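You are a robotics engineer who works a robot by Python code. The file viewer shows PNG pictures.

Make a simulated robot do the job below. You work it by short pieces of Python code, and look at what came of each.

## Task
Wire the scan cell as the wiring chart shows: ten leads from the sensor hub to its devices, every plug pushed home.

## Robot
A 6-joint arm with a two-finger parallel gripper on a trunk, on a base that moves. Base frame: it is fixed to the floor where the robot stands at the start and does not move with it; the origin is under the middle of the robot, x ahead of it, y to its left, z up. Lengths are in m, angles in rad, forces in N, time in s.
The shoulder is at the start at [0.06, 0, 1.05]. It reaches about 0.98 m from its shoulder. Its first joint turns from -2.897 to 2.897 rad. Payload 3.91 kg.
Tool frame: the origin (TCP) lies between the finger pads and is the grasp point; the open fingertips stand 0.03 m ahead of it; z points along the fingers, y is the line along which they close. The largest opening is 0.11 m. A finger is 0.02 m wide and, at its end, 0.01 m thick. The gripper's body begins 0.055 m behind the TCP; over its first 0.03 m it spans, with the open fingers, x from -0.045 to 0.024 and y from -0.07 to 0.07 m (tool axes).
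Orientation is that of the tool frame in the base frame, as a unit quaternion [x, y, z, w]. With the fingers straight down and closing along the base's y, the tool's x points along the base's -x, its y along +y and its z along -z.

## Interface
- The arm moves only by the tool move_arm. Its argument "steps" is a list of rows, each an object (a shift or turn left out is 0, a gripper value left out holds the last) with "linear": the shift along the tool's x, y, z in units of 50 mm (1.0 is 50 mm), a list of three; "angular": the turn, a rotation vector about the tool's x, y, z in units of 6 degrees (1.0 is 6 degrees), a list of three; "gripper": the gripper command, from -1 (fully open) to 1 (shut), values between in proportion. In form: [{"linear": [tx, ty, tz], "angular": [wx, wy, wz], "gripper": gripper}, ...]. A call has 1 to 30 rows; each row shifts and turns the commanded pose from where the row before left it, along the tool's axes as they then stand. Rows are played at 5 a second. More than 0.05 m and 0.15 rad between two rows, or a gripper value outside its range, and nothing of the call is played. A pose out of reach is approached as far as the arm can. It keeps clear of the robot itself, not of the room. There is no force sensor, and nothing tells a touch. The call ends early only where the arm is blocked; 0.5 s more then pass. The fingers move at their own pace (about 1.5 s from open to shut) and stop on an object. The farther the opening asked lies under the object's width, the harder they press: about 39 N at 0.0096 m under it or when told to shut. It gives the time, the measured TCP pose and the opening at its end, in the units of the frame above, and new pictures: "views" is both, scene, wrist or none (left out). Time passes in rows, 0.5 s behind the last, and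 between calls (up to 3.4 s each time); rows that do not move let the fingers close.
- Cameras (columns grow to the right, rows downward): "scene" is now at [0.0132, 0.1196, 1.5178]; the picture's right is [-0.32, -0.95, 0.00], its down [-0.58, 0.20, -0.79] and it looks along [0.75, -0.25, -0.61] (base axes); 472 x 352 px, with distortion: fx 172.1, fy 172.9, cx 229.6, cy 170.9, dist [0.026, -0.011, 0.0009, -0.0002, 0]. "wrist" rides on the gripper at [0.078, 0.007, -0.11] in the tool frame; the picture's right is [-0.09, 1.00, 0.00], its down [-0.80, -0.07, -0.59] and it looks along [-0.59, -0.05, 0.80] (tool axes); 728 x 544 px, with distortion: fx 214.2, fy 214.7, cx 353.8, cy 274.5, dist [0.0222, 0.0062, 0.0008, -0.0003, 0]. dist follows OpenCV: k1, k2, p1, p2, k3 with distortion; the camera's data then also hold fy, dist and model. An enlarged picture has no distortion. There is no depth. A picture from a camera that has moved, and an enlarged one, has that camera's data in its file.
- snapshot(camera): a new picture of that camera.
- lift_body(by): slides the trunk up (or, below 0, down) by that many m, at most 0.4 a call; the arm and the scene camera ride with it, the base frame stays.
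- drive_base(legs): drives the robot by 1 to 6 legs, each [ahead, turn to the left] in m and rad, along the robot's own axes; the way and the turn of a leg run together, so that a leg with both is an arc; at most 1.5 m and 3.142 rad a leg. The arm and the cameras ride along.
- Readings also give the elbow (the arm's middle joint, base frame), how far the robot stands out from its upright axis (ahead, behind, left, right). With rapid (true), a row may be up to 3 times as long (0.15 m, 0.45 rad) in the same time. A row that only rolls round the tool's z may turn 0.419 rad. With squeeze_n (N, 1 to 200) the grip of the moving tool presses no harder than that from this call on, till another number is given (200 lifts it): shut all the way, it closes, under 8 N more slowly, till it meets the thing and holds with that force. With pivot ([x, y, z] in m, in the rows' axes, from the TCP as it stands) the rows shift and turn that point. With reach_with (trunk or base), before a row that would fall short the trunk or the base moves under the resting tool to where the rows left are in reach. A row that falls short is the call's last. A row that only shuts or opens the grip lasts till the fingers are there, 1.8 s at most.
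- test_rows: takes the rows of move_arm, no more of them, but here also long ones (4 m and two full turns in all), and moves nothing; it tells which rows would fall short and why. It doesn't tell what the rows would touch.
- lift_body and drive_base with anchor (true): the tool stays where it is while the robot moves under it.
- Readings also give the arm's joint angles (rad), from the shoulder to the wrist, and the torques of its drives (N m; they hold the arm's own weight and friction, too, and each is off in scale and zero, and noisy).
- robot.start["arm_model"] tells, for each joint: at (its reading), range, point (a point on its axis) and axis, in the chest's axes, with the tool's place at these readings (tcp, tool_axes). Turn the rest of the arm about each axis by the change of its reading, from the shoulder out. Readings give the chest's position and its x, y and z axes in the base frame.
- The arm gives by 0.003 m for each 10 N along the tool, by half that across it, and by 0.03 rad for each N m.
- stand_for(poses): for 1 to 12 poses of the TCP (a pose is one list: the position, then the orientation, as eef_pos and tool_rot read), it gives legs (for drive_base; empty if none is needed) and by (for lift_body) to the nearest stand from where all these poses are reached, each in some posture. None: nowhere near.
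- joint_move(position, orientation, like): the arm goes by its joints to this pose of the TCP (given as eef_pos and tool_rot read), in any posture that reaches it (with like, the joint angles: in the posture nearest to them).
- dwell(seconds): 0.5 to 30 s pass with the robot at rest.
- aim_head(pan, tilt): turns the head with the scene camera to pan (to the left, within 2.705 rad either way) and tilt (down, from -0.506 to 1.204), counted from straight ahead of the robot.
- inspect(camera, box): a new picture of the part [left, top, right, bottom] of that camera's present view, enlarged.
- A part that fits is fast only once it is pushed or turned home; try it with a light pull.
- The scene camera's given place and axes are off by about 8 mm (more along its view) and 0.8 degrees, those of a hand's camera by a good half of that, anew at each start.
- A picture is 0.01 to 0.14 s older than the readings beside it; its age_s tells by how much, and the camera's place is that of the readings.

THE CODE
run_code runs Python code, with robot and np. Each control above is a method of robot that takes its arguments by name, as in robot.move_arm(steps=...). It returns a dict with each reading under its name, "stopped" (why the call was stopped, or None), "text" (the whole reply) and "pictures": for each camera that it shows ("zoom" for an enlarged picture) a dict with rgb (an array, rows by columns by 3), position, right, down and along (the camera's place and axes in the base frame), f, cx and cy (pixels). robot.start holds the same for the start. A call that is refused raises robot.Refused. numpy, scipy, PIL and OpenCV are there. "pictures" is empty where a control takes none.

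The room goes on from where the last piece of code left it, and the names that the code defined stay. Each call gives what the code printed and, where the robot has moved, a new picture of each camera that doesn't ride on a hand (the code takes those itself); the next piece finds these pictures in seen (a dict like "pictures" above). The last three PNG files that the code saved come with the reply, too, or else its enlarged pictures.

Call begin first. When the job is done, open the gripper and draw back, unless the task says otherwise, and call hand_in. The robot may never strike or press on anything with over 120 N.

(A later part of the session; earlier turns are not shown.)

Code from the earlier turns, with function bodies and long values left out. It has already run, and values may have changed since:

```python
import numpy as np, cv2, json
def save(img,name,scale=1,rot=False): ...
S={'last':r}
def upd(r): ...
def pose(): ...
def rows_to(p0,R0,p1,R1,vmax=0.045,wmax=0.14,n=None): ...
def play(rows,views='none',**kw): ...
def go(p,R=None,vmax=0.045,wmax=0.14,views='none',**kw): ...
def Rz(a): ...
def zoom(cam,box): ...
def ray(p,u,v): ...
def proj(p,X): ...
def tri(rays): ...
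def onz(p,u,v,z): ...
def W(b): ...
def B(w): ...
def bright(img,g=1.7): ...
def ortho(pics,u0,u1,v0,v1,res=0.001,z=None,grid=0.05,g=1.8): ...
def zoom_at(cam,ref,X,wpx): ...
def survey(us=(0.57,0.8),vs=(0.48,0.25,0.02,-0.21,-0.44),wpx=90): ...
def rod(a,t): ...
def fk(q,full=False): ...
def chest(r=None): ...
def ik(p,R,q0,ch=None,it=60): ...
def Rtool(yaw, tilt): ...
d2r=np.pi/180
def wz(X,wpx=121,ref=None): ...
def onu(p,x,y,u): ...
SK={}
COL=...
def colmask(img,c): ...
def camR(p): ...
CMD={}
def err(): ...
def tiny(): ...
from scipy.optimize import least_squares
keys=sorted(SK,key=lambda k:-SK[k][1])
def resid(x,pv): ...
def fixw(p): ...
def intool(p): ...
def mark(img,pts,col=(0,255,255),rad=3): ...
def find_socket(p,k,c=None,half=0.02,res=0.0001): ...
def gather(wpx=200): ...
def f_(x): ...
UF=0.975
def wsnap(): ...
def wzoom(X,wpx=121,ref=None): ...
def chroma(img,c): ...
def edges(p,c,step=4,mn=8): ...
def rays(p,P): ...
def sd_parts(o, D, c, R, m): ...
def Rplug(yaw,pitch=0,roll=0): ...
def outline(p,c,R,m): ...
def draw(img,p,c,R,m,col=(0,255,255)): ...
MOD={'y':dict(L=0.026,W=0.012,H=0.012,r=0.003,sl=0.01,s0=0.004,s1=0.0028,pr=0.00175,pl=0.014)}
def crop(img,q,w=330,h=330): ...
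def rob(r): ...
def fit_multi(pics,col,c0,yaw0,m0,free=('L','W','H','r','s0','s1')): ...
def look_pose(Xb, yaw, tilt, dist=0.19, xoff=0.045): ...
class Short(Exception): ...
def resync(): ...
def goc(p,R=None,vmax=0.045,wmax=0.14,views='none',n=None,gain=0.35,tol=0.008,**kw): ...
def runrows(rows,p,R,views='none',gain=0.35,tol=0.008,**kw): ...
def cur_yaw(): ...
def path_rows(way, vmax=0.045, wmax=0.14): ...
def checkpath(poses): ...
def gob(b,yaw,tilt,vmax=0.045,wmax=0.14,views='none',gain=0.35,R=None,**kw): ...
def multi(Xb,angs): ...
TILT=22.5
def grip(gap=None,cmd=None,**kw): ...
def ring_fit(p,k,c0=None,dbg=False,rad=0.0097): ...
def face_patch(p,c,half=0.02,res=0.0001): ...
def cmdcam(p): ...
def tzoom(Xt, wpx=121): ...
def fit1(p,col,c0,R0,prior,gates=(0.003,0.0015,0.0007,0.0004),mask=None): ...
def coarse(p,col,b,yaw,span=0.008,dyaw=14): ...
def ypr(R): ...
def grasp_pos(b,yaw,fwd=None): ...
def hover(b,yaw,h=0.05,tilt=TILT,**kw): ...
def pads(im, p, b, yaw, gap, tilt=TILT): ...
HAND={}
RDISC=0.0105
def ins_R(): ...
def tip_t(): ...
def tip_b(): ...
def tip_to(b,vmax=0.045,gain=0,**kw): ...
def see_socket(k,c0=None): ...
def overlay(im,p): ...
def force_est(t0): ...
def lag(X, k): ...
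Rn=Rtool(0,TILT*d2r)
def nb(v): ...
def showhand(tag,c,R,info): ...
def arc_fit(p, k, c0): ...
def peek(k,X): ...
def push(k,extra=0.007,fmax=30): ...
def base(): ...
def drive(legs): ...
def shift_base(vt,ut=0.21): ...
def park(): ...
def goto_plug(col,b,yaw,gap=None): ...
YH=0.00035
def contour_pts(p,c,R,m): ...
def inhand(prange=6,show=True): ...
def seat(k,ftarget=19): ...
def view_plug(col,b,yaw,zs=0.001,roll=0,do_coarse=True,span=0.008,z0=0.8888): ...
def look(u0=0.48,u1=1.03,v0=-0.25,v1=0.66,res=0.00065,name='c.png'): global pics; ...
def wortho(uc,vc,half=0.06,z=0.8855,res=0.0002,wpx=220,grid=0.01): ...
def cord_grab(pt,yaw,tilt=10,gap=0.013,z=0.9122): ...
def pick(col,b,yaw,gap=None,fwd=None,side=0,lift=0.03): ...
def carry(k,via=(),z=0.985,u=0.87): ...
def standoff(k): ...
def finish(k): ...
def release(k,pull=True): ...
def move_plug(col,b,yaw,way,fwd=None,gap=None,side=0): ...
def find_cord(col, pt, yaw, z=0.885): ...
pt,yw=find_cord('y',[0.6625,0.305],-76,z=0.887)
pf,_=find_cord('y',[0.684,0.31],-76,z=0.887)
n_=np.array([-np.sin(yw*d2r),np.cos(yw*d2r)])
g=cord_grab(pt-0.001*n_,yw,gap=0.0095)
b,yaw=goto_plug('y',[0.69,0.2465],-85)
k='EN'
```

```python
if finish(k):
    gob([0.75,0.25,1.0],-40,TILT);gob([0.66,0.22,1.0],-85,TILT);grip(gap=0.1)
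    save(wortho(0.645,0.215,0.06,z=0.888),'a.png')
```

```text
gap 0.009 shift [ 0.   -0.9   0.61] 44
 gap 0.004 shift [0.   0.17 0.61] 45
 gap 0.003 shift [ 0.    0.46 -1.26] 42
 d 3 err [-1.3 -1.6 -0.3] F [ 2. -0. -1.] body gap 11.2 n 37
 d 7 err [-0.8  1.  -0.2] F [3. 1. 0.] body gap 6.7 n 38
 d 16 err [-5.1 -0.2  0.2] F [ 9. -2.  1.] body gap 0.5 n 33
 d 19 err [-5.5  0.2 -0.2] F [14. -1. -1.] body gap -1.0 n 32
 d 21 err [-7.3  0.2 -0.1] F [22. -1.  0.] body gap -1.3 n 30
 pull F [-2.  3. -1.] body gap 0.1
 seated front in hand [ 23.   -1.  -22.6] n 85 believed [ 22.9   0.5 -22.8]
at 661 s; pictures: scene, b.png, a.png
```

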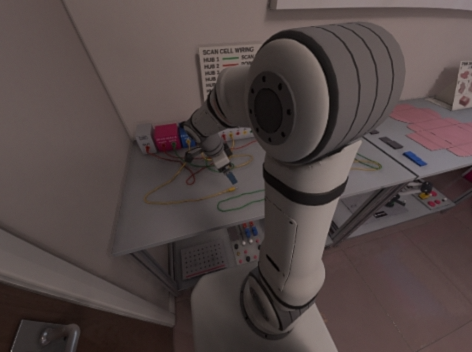

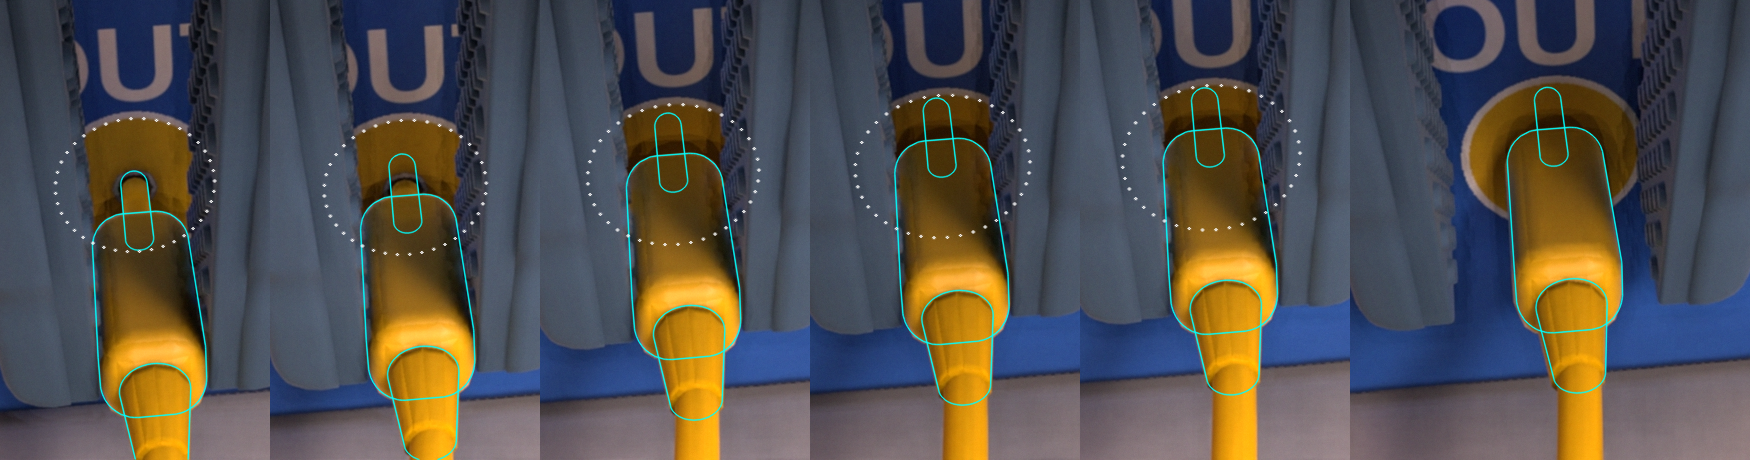

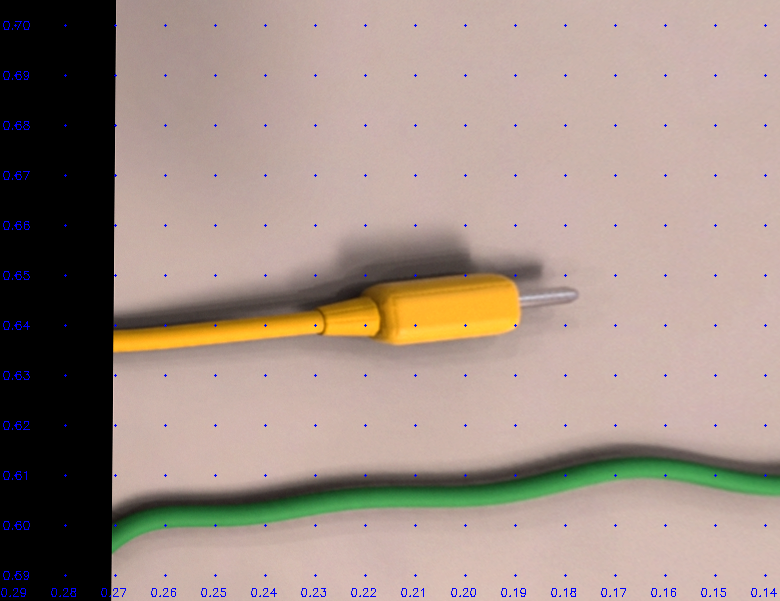

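```python
b,yaw=goto_plug('y',[0.643,0.204],-85)
pick('y',b,yaw)
k='H8';carry(k,[([0.67,0.1,1.04],-65),([0.75,-0.06,1.02],-30)],z=1.0,u=0.87)
```

```text
plug y [0.6418 0.2068 0.8888] ypr [-83.9  -0.4   0.1] n 269 270 med 0.023
plug y [0.6407 0.2063 0.8889] ypr [-83.7   0.1   0.1] n 264 266 med 0.029
down: z 0.9105 err [0.4 1.3 0.8] F [ 0. -0. -5.]
open free front [ 28.    1.1 -24.3] ypr [ 0.3  2.  -0.6] n 263 263 med 0.035
open front [ 26.    1.1 -23. ] ypr [ 0.2 -0.3 -0.6] n 251 259 med 0.082
gap 0.011
in hand front [ 26.    0.5 -22.8] pitch 0.2 score 0.95 moved 0.1
in hand front [ 26.    0.4 -23. ] pitch -0.0 score 0.82 moved -0.1
H8 u ring/read/eef (mm) [0.3 0.7 0.4] n 67 X-SK [ 0.34 -1.02  1.66]
at 677 s; pictures: scene, a.png, c.png
```

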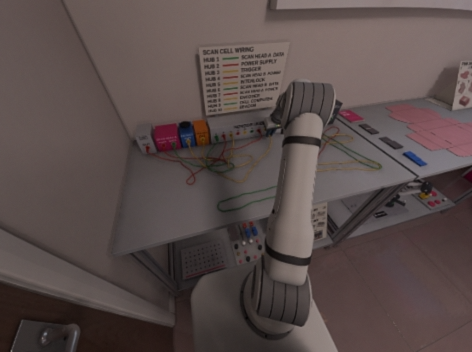

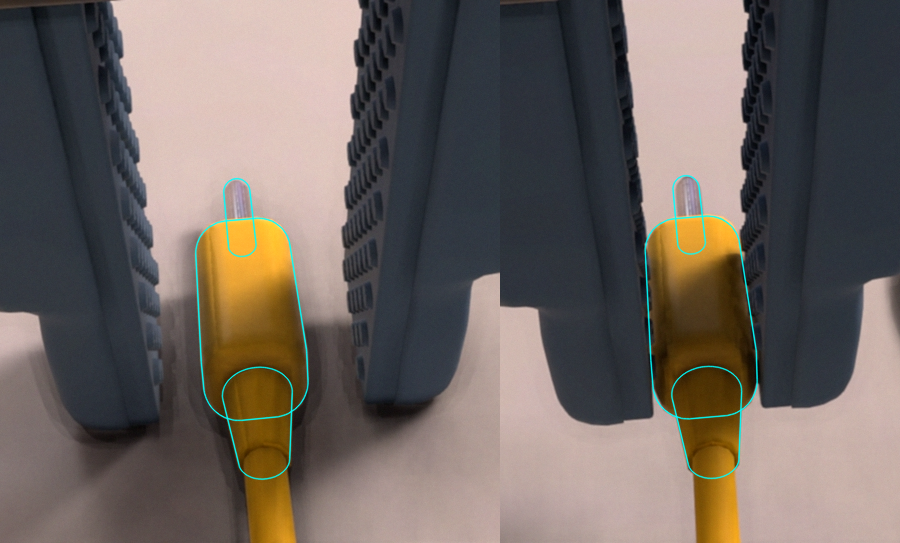

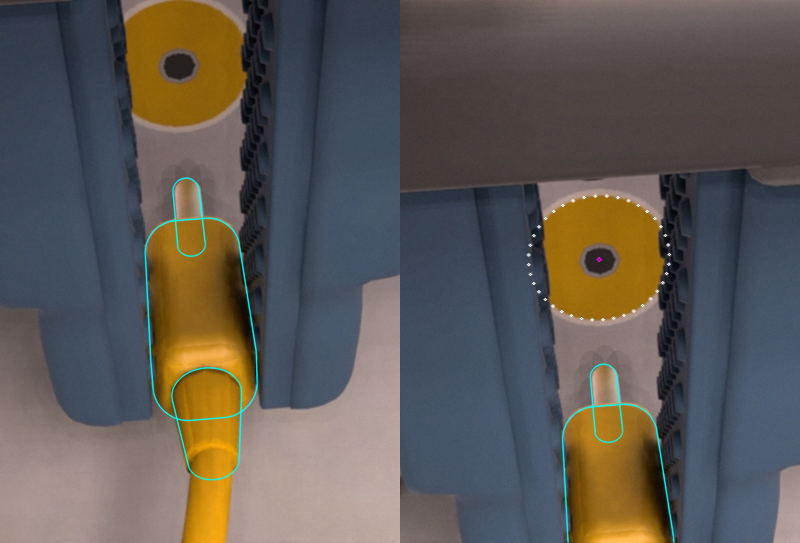

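```python
ok=finish(k);print(ok)
def vshot(k):
    p=wzoom(W(SK[k]+[-0.014,0,0]),121);f=ring_fit(p,k,rad=RDISC)
    if f is None or f['n']<35: return None
    p=dict(p);o=B(p['position']);s_=RDISC/f['rad'];s_=1+np.clip(s_-1,-0.01,0.01)
    p['position']=W(SK[k]-(f['X']-o)*s_);return p
def vfit(k,ps):
    col=COL[k];m=MOD[col];E=[rays(p,edges(p,col)) for p in ps];x=np.zeros(4);best=None
    def un(x):
        R=Rplug(*x[1:4]);return W(SK[k])-R[:,0]*(x[0]+m['L']/2),R
    for roll in ((0,) if col=='g' else (0,0.5)):
        x=np.array([0,0,0,roll])
        for gate in (0.0025,0.0012,0.0005):
            c,R=un(x);sel=[]
            for o,D in E:
                b,cn=sd_parts(o,D,c,R,m);far=sd_parts(o,D,c,R,dict(m,sl=m['sl']-0.003))[1]
                nearface=sd_parts(o,D,c-R[:,0]*0.006,R,m)[0]
                sel.append((np.abs(np.minimum(b,cn))<gate)&((b<cn)|(far<cn+0.0005))&((nearface<b+0.0003)|(cn<b)))
            def f(x):
                c,R=un(x);r_=np.concatenate([np.minimum(*sd_parts(o,D[s],c,R,m)) for (o,D),s in zip(E,sel)])/0.00015
                return np.sign(r_)*np.sqrt(np.log1p(r_*r_))
            s_=least_squares(f,x,x_scale=[1e-3,.05,.05,.05],max_nfev=25);x=s_.x
        sc=(np.abs(s_.fun)<0.8).sum()
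        if best is None or sc>best[0]: best=(sc,x)
    sc,x=best;c,R=un(x)
    print(k,'gap %.2f mm'%(x[0]*1000),'ypr',np.degrees(x[1:]).round(1),'n',sc,'views',len(ps))
    return np.vstack([crop(draw(bright(p['rgb'],2.0),p,c,R,m),proj(p,c),300,260)[::-1,::-1] for p in ps[:2]]+[np.zeros((260,300,3),np.uint8)]*(2-len(ps[:2])))
VS={}
def vpass(ks,yaw,tilt=28):
    for k in ks:
        hc=SK[k]+[-0.014,0,0];p_,R_=look_pose(hc,yaw,tilt,0.23,0.02);b_=B(p_);b_[0]=min(b_[0],0.88);b_[2]=max(b_[2],1.025)
        gob(b_,yaw,tilt);p=vshot(k)
        if p is not None: VS.setdefault(k,[]).append(p)
if ok:
    gob([0.84,-0.08,1.03],0,TILT);grip(gap=0.08)
    vpass(['H8','H7','H3','H2','H1','TR','EN','AD','AP','PS'],55)
    vpass(['PS','AP'],0,12);vpass(['AD','EN','TR','H1','H2','H3','H7','H8'],-45)
    ims=[vfit(k,VS[k]) for k in keys if k in VS]
    save(np.hstack(ims[:5]),'a.png');save(np.hstack(ims[5:]),'c.png')
```

```text
gap 0.009 shift [ 0.    0.09 -0.74] 44
 gap 0.004 shift [0.   0.27 0.12] 44
 d 3 err [-1.5 -0.8  0.7] F [1. 0. 1.] body gap 10.8 n 39
 d 7 err [-2.2 -0.1  1.2] F [5. 1. 2.] body gap 8.8 n 38
 d 16 err [-4.4 -0.2  1.4] F [10. -0.  3.] body gap 0.6 n 36
 d 19 err [-5.4 -0.   0.7] F [15.  0.  2.] body gap -0.8 n 34
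 d 21 err [-7.3 -0.1  0.8] F [20. -1.  3.] body gap -1.1 n 33
 pull F [-2.  0.  1.] body gap 0.2
 seated front in hand [ 25.1  -1.5 -24. ] n 77 believed [ 26.    0.4 -23. ]
True
PS gap 0.62 mm ypr [ 0.   0.4 -1.1] n 217 views 2
AP gap 0.28 mm ypr [1.2 0.6 2.8] n 83 views 2
AD gap 0.10 mm ypr [ 0.4 -0.2 -0.2] n 91 views 2
EN gap -0.06 mm ypr [ -0.    0.1 -10.9] n 137 views 2
TR gap 0.58 mm ypr [-0.6 -0.1 -7.8] n 59 views 2
H1 gap 0.11 mm ypr [ 0.  -0.1  0.2] n 147 views 2
H2 gap 0.52 mm ypr [-1.1  0.4  1.7] n 179 views 2
H3 gap 0.15 mm ypr [-0.3 -0.1  3.5] n 204 views 2
H7 gap 0.15 mm ypr [-0.2 -0.3  2.2] n 206 views 2
H8 gap 0.15 mm ypr [-0.6 -0.4 -0.7] n 201 views 2
at 711 s; pictures: scene, b.png, a.png, c.png
```

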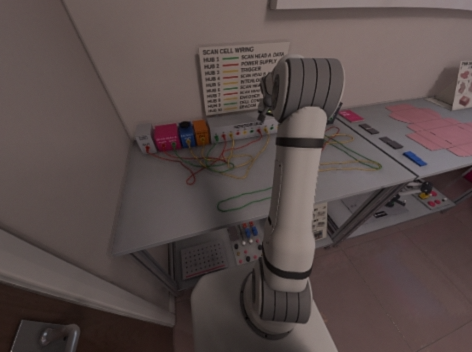

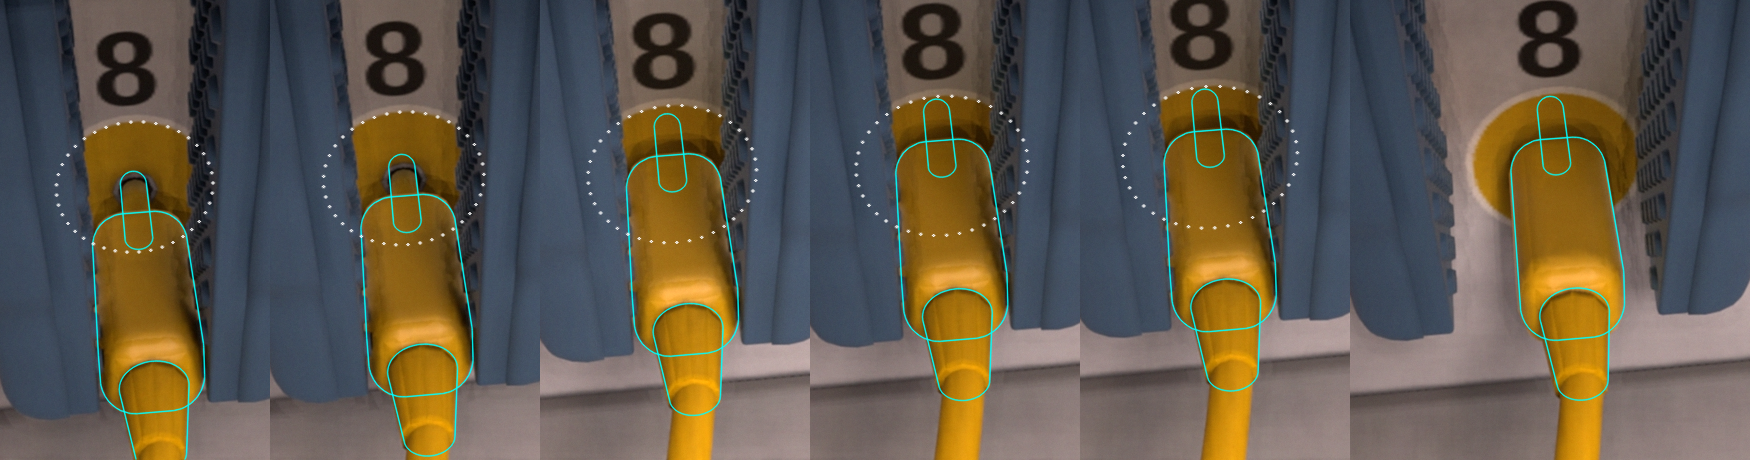

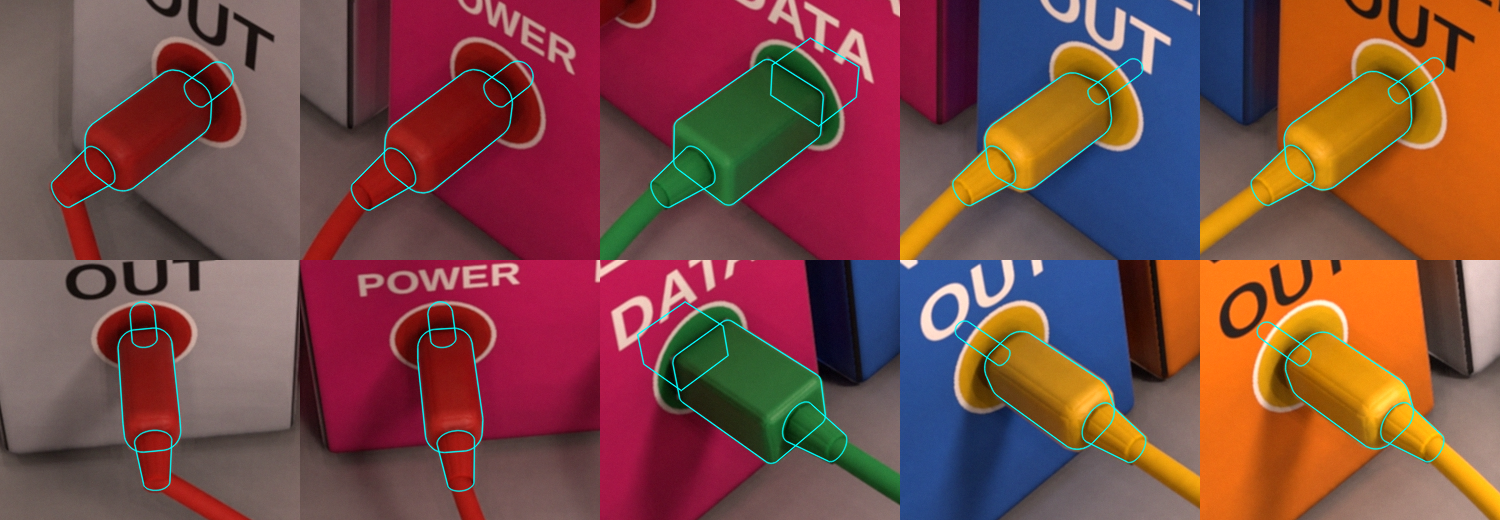

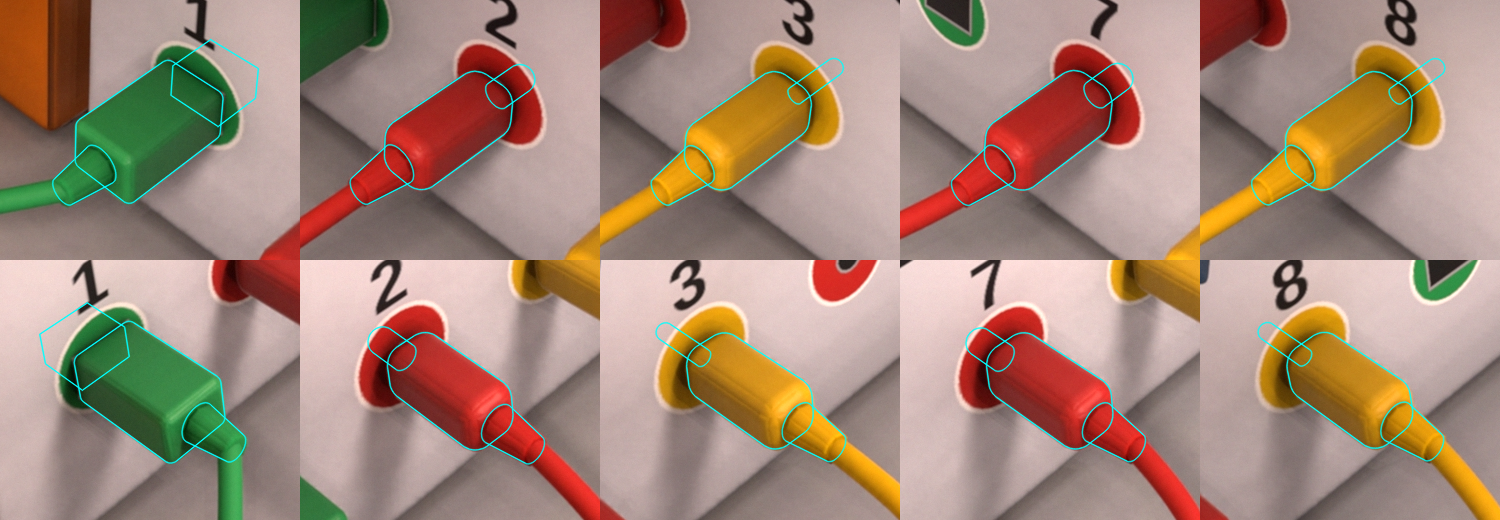

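```python
def repress(k):
    col=COL[k];HAND.update(col=col,c=Rn.T@W([0.0105,YH,-0.0229]),R=Rn.T@Rplug(0));pl=MOD[col]['pl']
    gob([0.88,SK[k][1],1.01],0,TILT);grip(gap=MOD[col]['W']+0.011)
    tip_to(SK[k]+[pl-0.002,0,0.03],gain=0.35);tip_to(SK[k]+[pl-0.002,0,0.016],gain=0.35,vmax=0.01)
    X,im,p=see_socket(k)
    for i in range(2):
        r=tip_to(X+[pl,0,0],vmax=0.005);p=cmdcam(wzoom(W(X),121));f=ring_fit(p,k,X,rad=RDISC)
        if f and f['n']>35: print(' shift',((f['X']-X)*1000).round(2));X=f['X']
    r=tip_to(X+[pl,0,0],vmax=0.005);t0=np.array(r['joint torques'])
    r=grip(cmd=1.0);print(' gap',r['finger_gap'],'F',force_est(t0))
    for d in (0.004,0.007):
        tip_to(X+[pl+d,0,0],vmax=0.002,tol=0.02);Xa,n,gap,im=peek(k,X);print(' d',d,'F',force_est(t0),'body gap',gap and round(gap*1000,1))
    tip_to(X+[pl+0.001,0,0],vmax=0.002,tol=0.02);print(' F',force_est(t0))
    grip(gap=MOD[col]['W']+0.010)
    gob(B(CMD['p'])+[-0.003,0,0.03],0,TILT,vmax=0.01,gain=0,tol=0.012);gob(B(CMD['p'])+[-0.04,0,0.04],0,TILT)
for k in ('H2','TR','PS'): repress(k)
grip(gap=0.08)
for k in ('H2','TR','PS'): VS[k]=[]
vpass(['PS'],0,12);vpass(['PS','TR','H2'],55);vpass(['H2','TR'],-45)
save(np.hstack([vfit(k,VS[k]) for k in ('PS','TR','H2')]),'a.png')
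```

```text
H2 u ring/read/eef (mm) [-0.8 -1.1 -0.9] n 90 X-SK [-0.77  0.56  1.32]
 shift [ 0.    1.49 -0.21]
 shift [ 0.    0.42 -0.25]
 gap 0.0108 F [ 0.  2. -1.]
 d 0.004 F [10.  1.  1.] body gap -1.3
 d 0.007 F [19.  2. -0.] body gap -1.9
 F [ 3.  2. -1.]
TR u ring/read/eef (mm) [-0.4 -0.4  0.4] n 90 X-SK [-0.25  1.11  0.98]
 shift [ 0.    0.52 -0.36]
 shift [0.   0.41 0.02]
 gap 0.0107 F [-2.  1. -1.]
 d 0.004 F [10.  0. -2.] body gap -1.6
 d 0.007 F [16.  1. -1.] body gap -2.0
 F [-0.  0. -2.]
PS u ring/read/eef (mm) [ 1.4 -0.6 -0.3] n 91 X-SK [0.52 0.78 0.52]
 shift [ 0.    0.47 -0.82]
 shift [0.   0.19 0.33]
 gap 0.0104 F [-0. -0.  0.]
 d 0.004 F [9. 1. 3.] body gap -0.4
 d 0.007 F [17. -1.  3.] body gap -0.8
 F [-1.  3.  3.]
PS gap 0.58 mm ypr [-0.4  0.1 -1. ] n 209 views 2
TR gap 0.57 mm ypr [-0.2  0.1 -8.6] n 65 views 2
H2 gap 0.16 mm ypr [-0.4 -0.   0.1] n 193 views 2
at 759 s; pictures: scene, a.png
```

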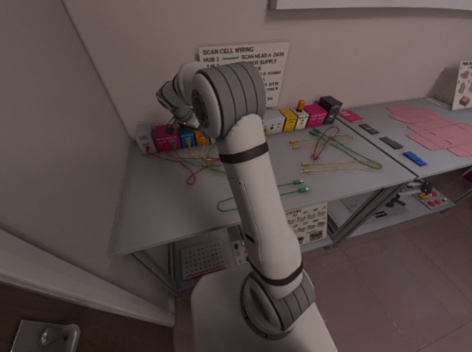

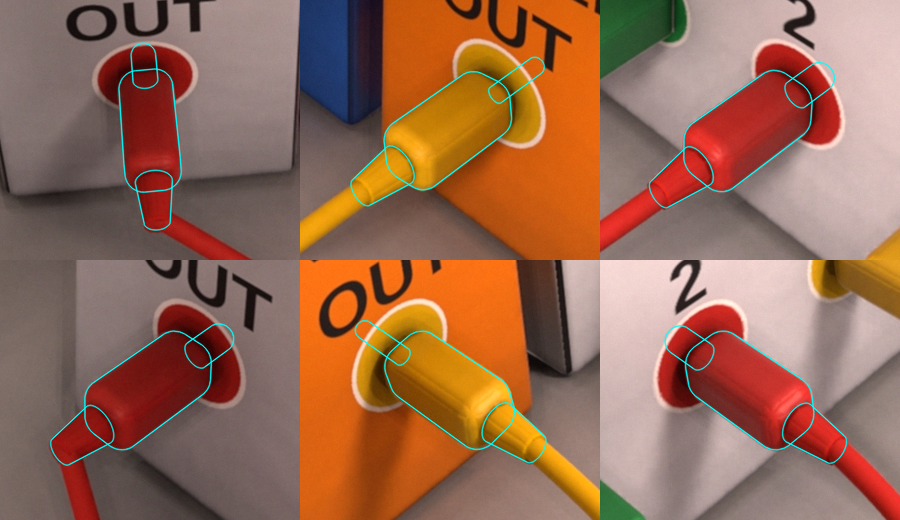

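```python
gob([0.75,0.2,1.1],0,10);gob([0.58,0.1,1.2],0,0)
shift_base(-0.2)
gob([0.43,-0.7,1.2],-30,0)
r=upd(robot.aim_head(pan=-0.1,tilt=0.8))
look(v0=-0.64,v1=0.32,res=0.0006)
```

```text
base (array([-0.1875,  0.2061]), np.float64(-0.004956123901666054)) None
base (array([-0.1837,  0.2072]), np.float64(-0.9925773657140297)) None
base (array([ 0.0807, -0.1972]), np.float64(-0.9841839676000029)) None
base (array([ 0.0799, -0.1994]), np.float64(-0.011724185788231506)) None
base (array([ 0.2107, -0.2   ]), np.float64(-0.0060948503408409516)) None
at 782 s; pictures: scene, c.png
```

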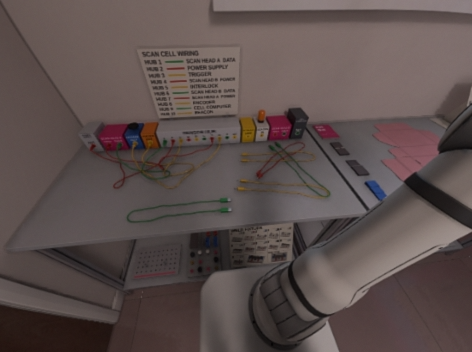

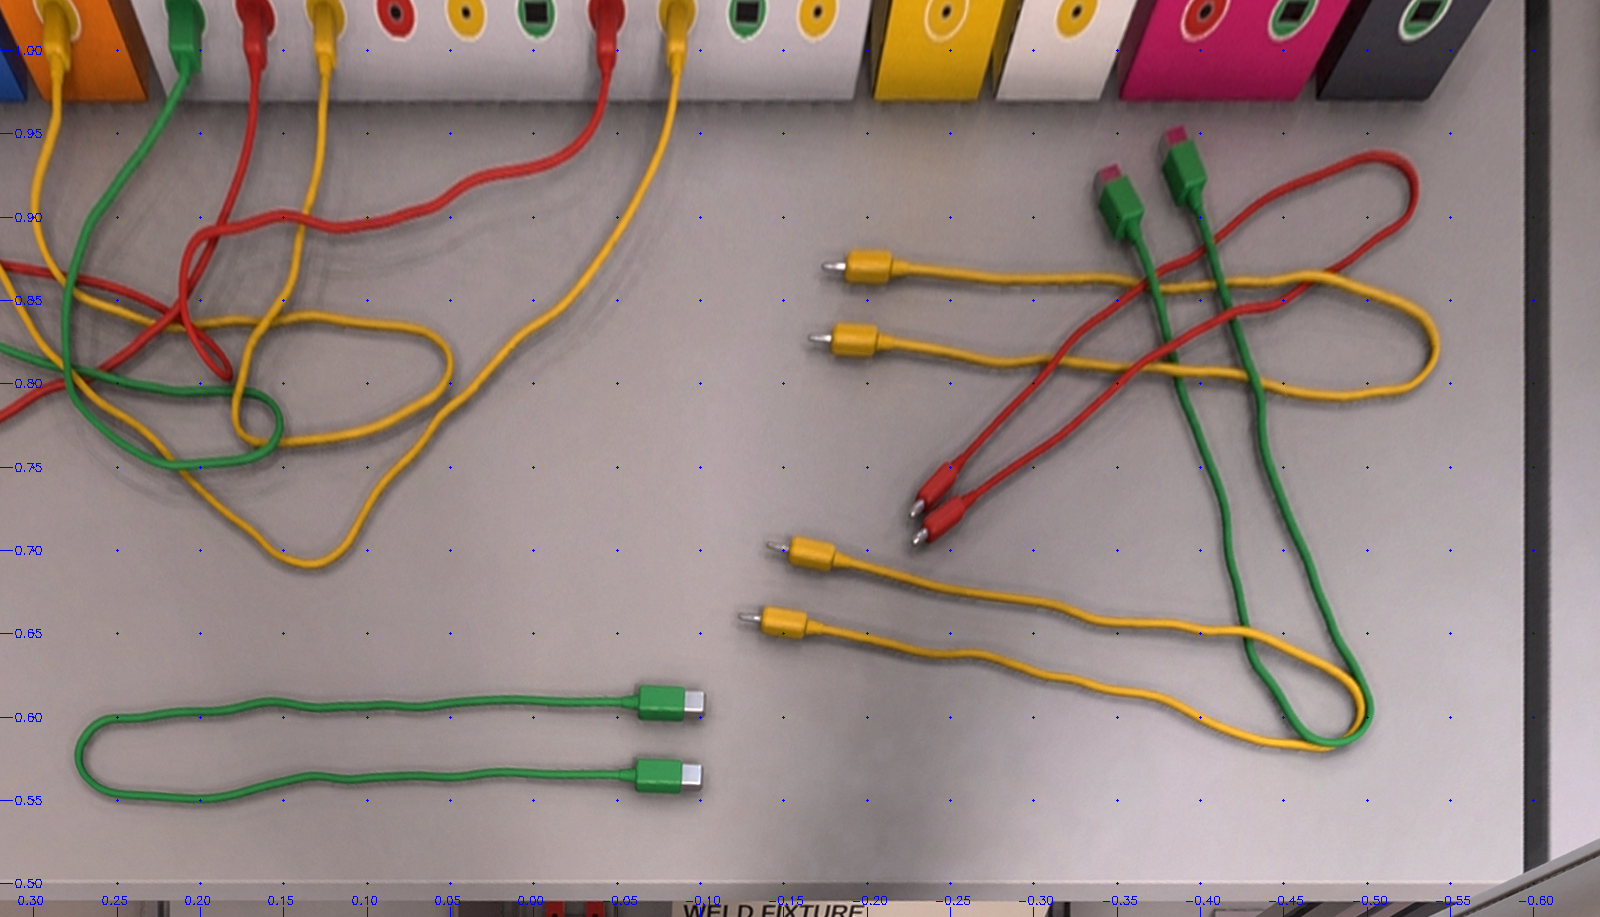

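```python
b,yaw=goto_plug('g',[0.927,-0.389],17)
pick('g',b,yaw)
k='CC';carry(k,z=0.96,u=0.89)
```

```text
plug g [ 0.9251 -0.3901  0.8894] ypr [18.5 -2.5  0.5] n 306 306 med 0.030
plug g [ 0.924  -0.3906  0.8882] ypr [18.5 -3.1  0. ] n 308 308 med 0.037
down: z 0.9095 err [-0.5  0.1  1.5] F [ 0. -0. -3.]
open free front [ 26.2  -0.6 -24.7] ypr [ 0.1 -2.8  0. ] n 246 301 med 0.043
open front [ 24.1  -0.8 -23.3] ypr [-0.7 -4.5  0.4] n 236 268 med 0.082
gap 0.0136
in hand front [ 24.2   0.5 -22.7] pitch -2.8 score 0.96 moved 0.1
in hand front [ 24.2   0.5 -22.7] pitch -2.8 score 0.80 moved 0.1
CC u ring/read/eef (mm) [ 7.1 -1.8 -0.9] n 94 X-SK [ 2.97  0.59 -2.01]
at 799 s; pictures: scene, a.png, c.png
```

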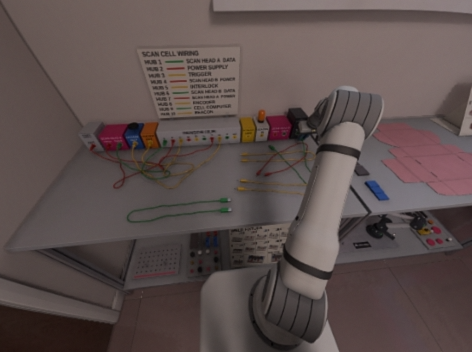

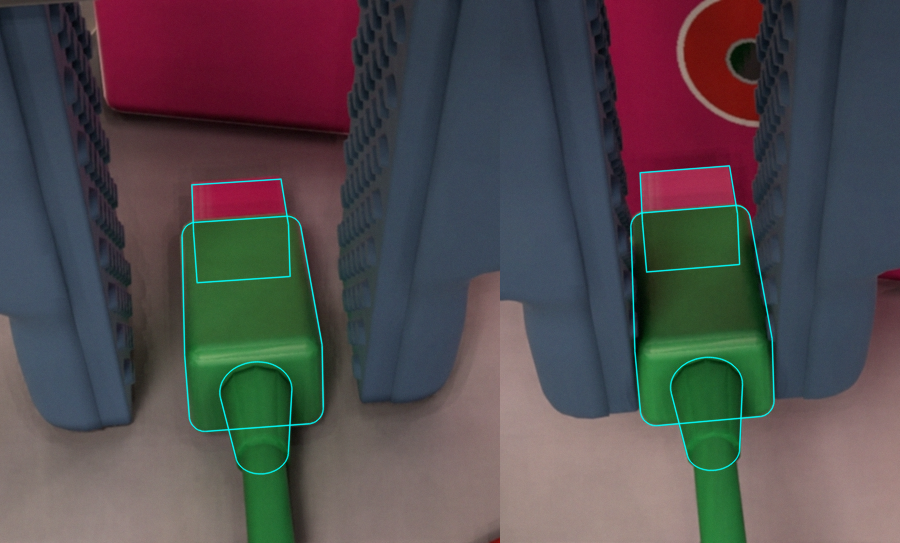

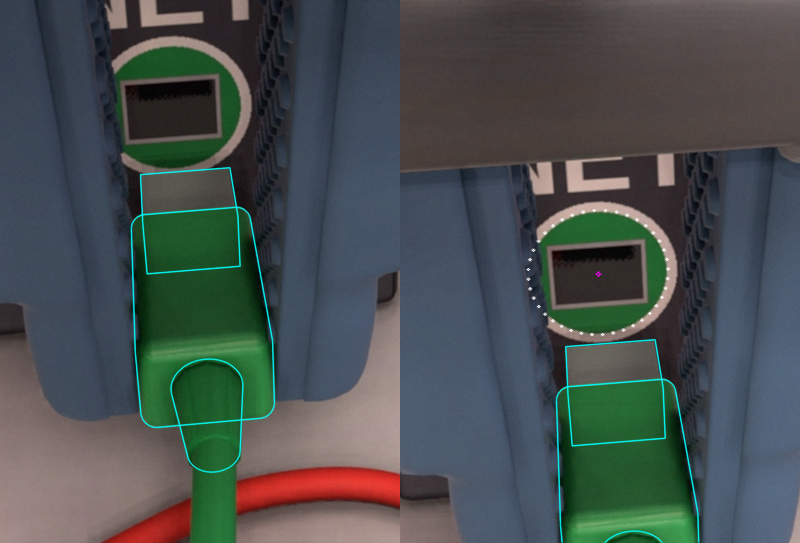

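```python
raw=wzoom(W(SK[k]),121);p=cmdcam(raw);f=ring_fit(p,k,rad=0.0101);o=B(p['position']);print(f)
rcc=f['rad']*(UF-0.0012-o[0])/(UF-o[0]);print(rcc)
RD={'CC':rcc,'PS':0.0104}
RDISC=RD['CC']
S['X'],im1,p=see_socket(k)
ok=finish(k);print(ok);RDISC=0.0105
```

```text
{'X': array([ 0.975 , -0.5073,  0.9207]), 'rad': np.float64(0.01007803337156648), 'n': 94}
0.010006459365665354
CC u ring/read/eef (mm) [-1.2 -1.8 -0.9] n 94 X-SK [-1.15  0.65  0.13]
 gap 0.009 shift [ 0.   -0.52  1.54] 61
 gap 0.004 shift [ 0.    0.39 -0.62] 55
 gap 0.003 shift [ 0.   -0.69  0.08] 60
 d 3 err [-1.4  0.1 -0.7] F [3. 0. 1.] body gap 9.3 n 56
 d 7 err [-2.6  0.5  0.7] F [ 4. -0. -1.] body gap 6.4 n 53
 d 14 err [-4.3  0.1 -0.1] F [10.  0.  1.] body gap 1.7 n 46
 d 17 err [-5.1 -0.6 -0.4] F [11.  0.  3.] body gap -1.0 n 47
 d 19 err [-6.9 -0.7 -0.3] F [17. -2.  1.] body gap -1.3 n 43
 pull F [-2.  0.  2.] body gap -0.2
 seated front in hand [ 23.9   0.7 -24.3] n 83 believed [ 24.2   0.5 -22.7]
True
at 811 s; pictures: scene, b.png
```

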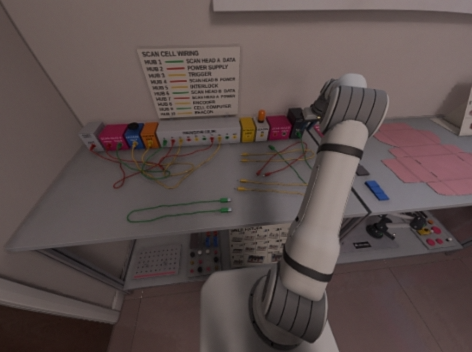

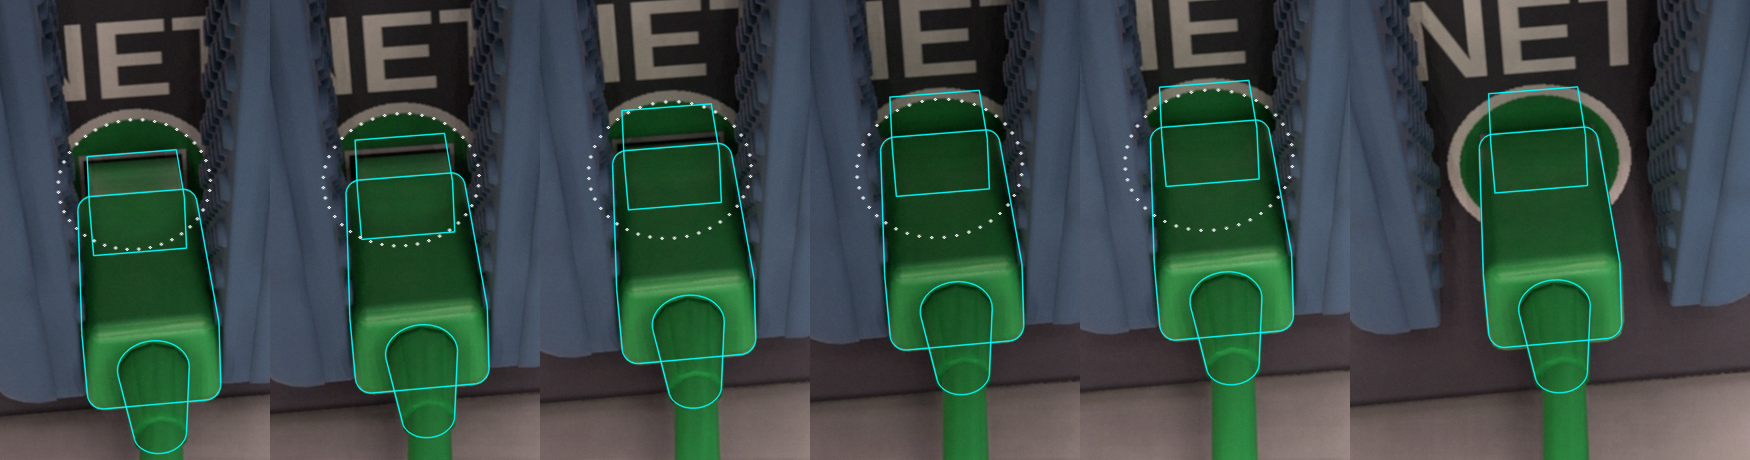

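```python
b,yaw=goto_plug('y',[0.870,-0.2],88)
if S['info']['n']>180:
    pick('y',b,yaw)
    k='H10';carry(k,z=0.96,u=0.88)
```

```text
plug y [ 0.8693 -0.2015  0.8897] ypr [88.1 -0.5 -0.6] n 264 264 med 0.025
plug y [ 0.87   -0.201   0.8894] ypr [88.1 -0.5 -0.4] n 263 263 med 0.031
down: z 0.9105 err [1.  1.6 0.6] F [-0. -0. -3.]
open free front [ 23.6   1.  -23.1] ypr [ 0.2  0.9 -0.7] n 220 229 med 0.040
open front [ 22.9   1.1 -22.7] ypr [ 0.2  0.1 -0.8] n 219 231 med 0.043
gap 0.0107
in hand front [ 23.1   0.6 -22.8] pitch -0.6 score 0.75 moved 0.2
in hand front [ 23.    0.5 -22.8] pitch -0.6 score 0.91 moved -0.1
H10 u ring/read/eef (mm) [-1.5  0.3 -0.4] n 66 X-SK [-0.73 -0.14 -0.17]
at 826 s; pictures: scene, a.png, c.png
```

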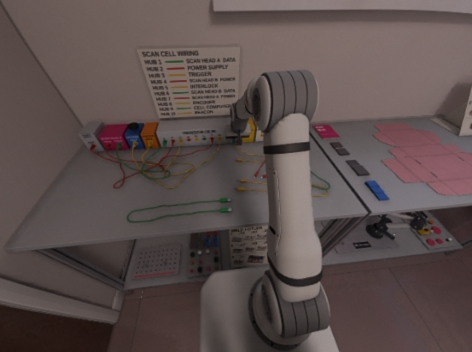

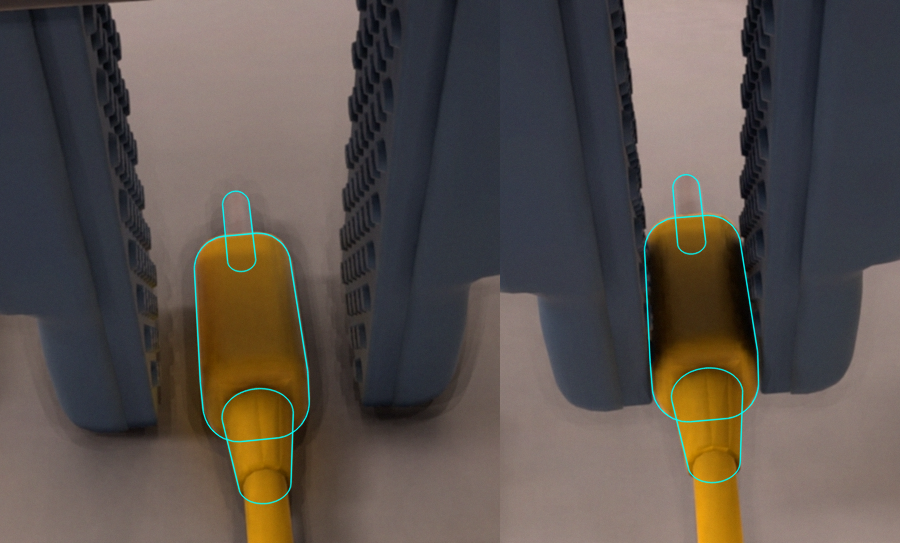

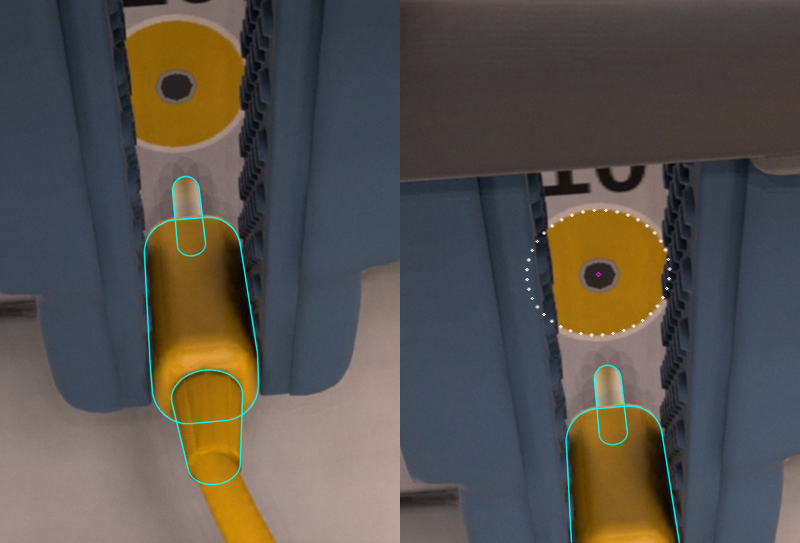

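```python
if finish(k):
    park();look(v0=-0.62,v1=0.14,res=0.00055)
```

```text
gap 0.009 shift [ 0.   -0.11  0.46] 43
 gap 0.004 shift [0.   0.44 0.37] 43
 gap 0.003 shift [ 0.   -0.49 -0.39] 41
 d 3 err [-0.2  0.6 -0.2] F [0. 2. 0.] body gap 11.4 n 38
 d 7 err [ 0.3 -0.6  1.1] F [ 2. -1.  2.] body gap 7.1 n 38
 d 16 err [-5.  -0.8  1.8] F [ 8. -2.  2.] body gap 0.7 n 33
 d 19 err [-4.4  0.8  1.8] F [15. -2.  2.] body gap -0.5 n 31
 d 21 err [-6.3  0.8  1.9] F [18. -3. -0.] body gap -0.8 n 30
 pull F [-0. -0. -0.] body gap 0.4
 seated front in hand [ 20.9   0.7 -21.9] n 89 believed [ 23.    0.5 -22.8]
at 844 s; pictures: scene, b.png, c.png
```

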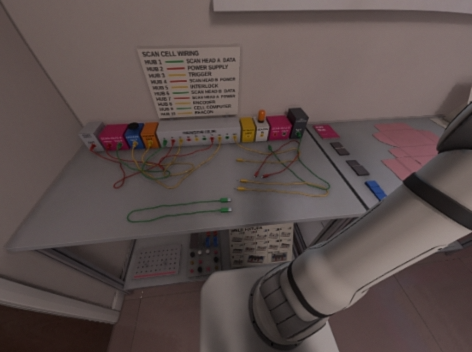

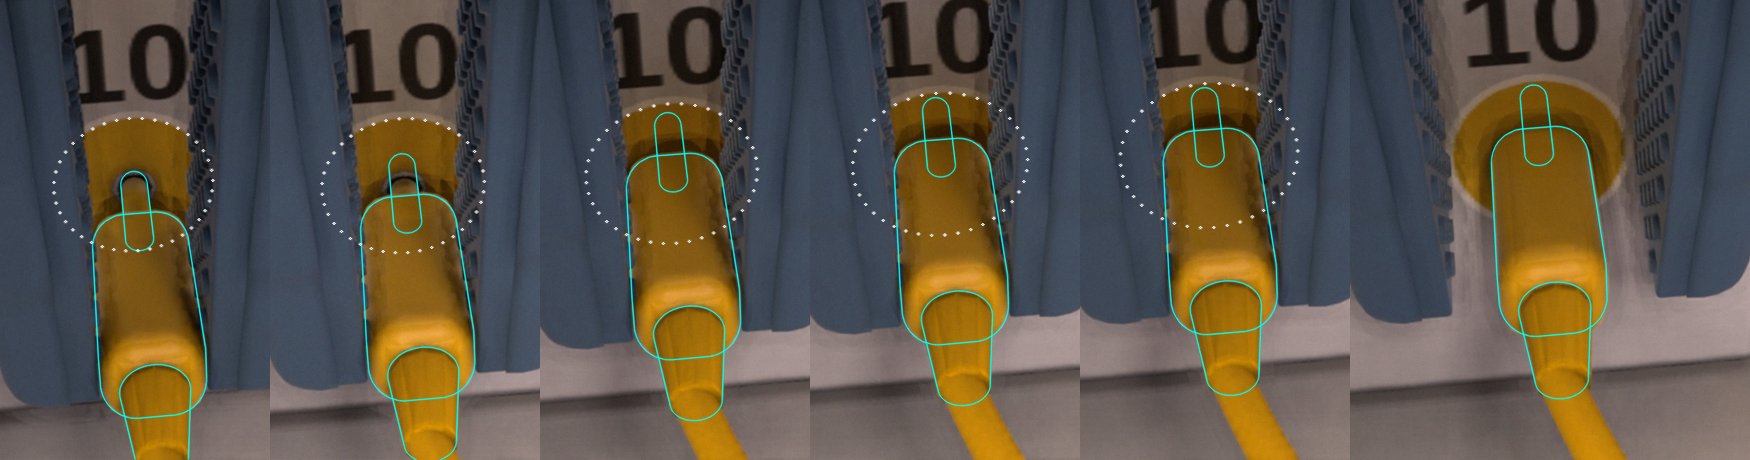

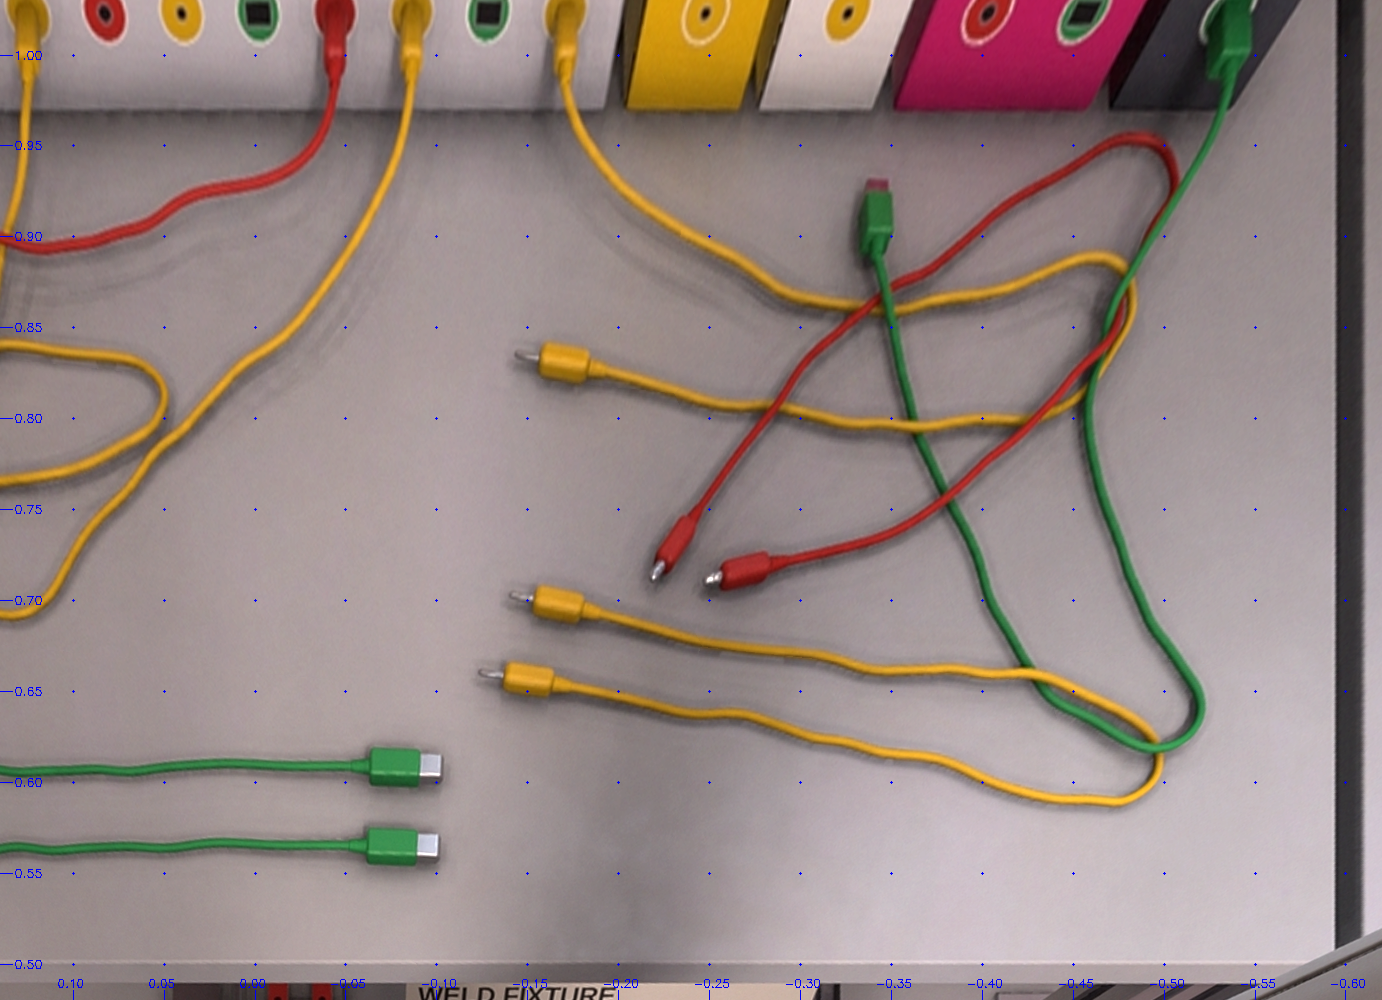

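```python
b,yaw=goto_plug('r',[0.715,-0.269],103)
if S['info']['n']>180:
    pick('r',b,yaw)
    k='BP';carry(k,[([0.75,-0.37,0.99],50)],z=0.98,u=0.87)
```

```text
plug r [ 0.7131 -0.2706  0.8887] ypr [103.6  -0.1  -0.3] n 268 268 med 0.020
plug r [ 0.7129 -0.2706  0.8885] ypr [103.7  -0.    0.1] n 267 267 med 0.032
down: z 0.9105 err [-0.7  0.3  1.5] F [ 0.  0. -4.]
open free front [ 27.7  -1.4 -24.3] ypr [-0.3  2.2  0.8] n 263 263 med 0.057
open front [ 25.5  -1.3 -23. ] ypr [-0.4 -0.4  1. ] n 235 259 med 0.087
gap 0.0107
in hand front [ 25.6   0.5 -22.9] pitch -0.6 score 1.01 moved 0.2
in hand front [ 25.5   0.5 -23. ] pitch -0.6 score 0.87 moved -0.1
BP u ring/read/eef (mm) [-0.1  1.5  1.2] n 70 X-SK [0.48 0.37 1.23]
at 865 s; pictures: scene, a.png, c.png
```

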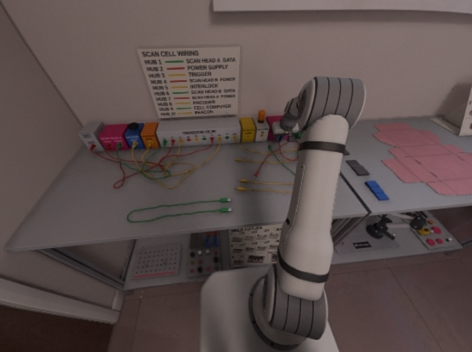

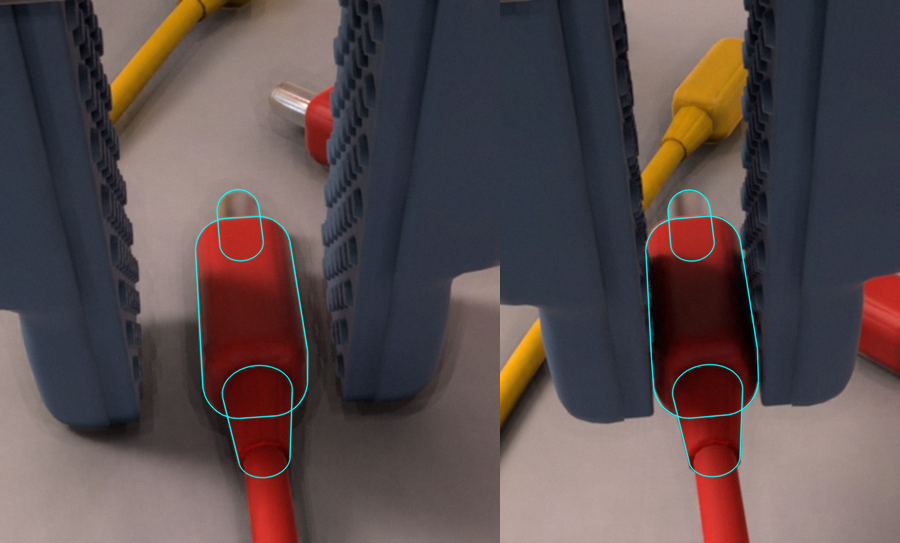

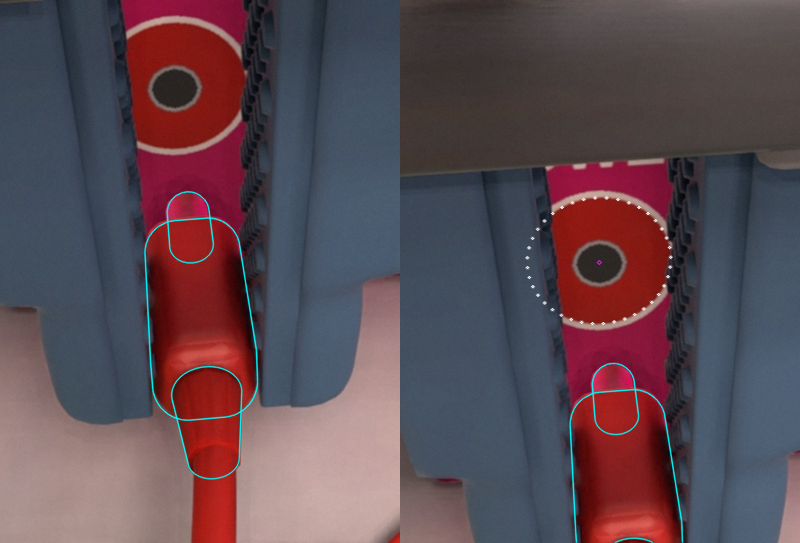

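```python
if finish(k):
    park();look(v0=-0.62,v1=0.14,res=0.00055)
```

```text
gap 0.009 shift [ 0.   -0.45 -1.4 ] 46
 gap 0.004 shift [0.   0.11 1.  ] 44
 gap 0.003 shift [ 0.    0.15 -0.14] 41
 d 3 err [-1.1 -0.5 -0.5] F [ 3. -1.  1.] body gap 7.4 n 39
 d 7 err [-4.5 -0.3 -0.2] F [8. 1. 1.] body gap 5.3 n 37
 d 12 err [-2.7  0.6  0.8] F [9. 0. 0.] body gap -0.0 n 35
 d 15 err [-5.6  0.6  0.8] F [17.  1. -1.] body gap -0.5 n 33
 d 17 err [-7.5  0.6  1. ] F [24.  2.  0.] body gap -0.8 n 32
 pull F [-2.  0. -1.] body gap 0.7
 seated front in hand [ 23.3   0.7 -22.4] n 94 believed [ 25.5   0.5 -23. ]
at 881 s; pictures: scene, b.png, c.png
```

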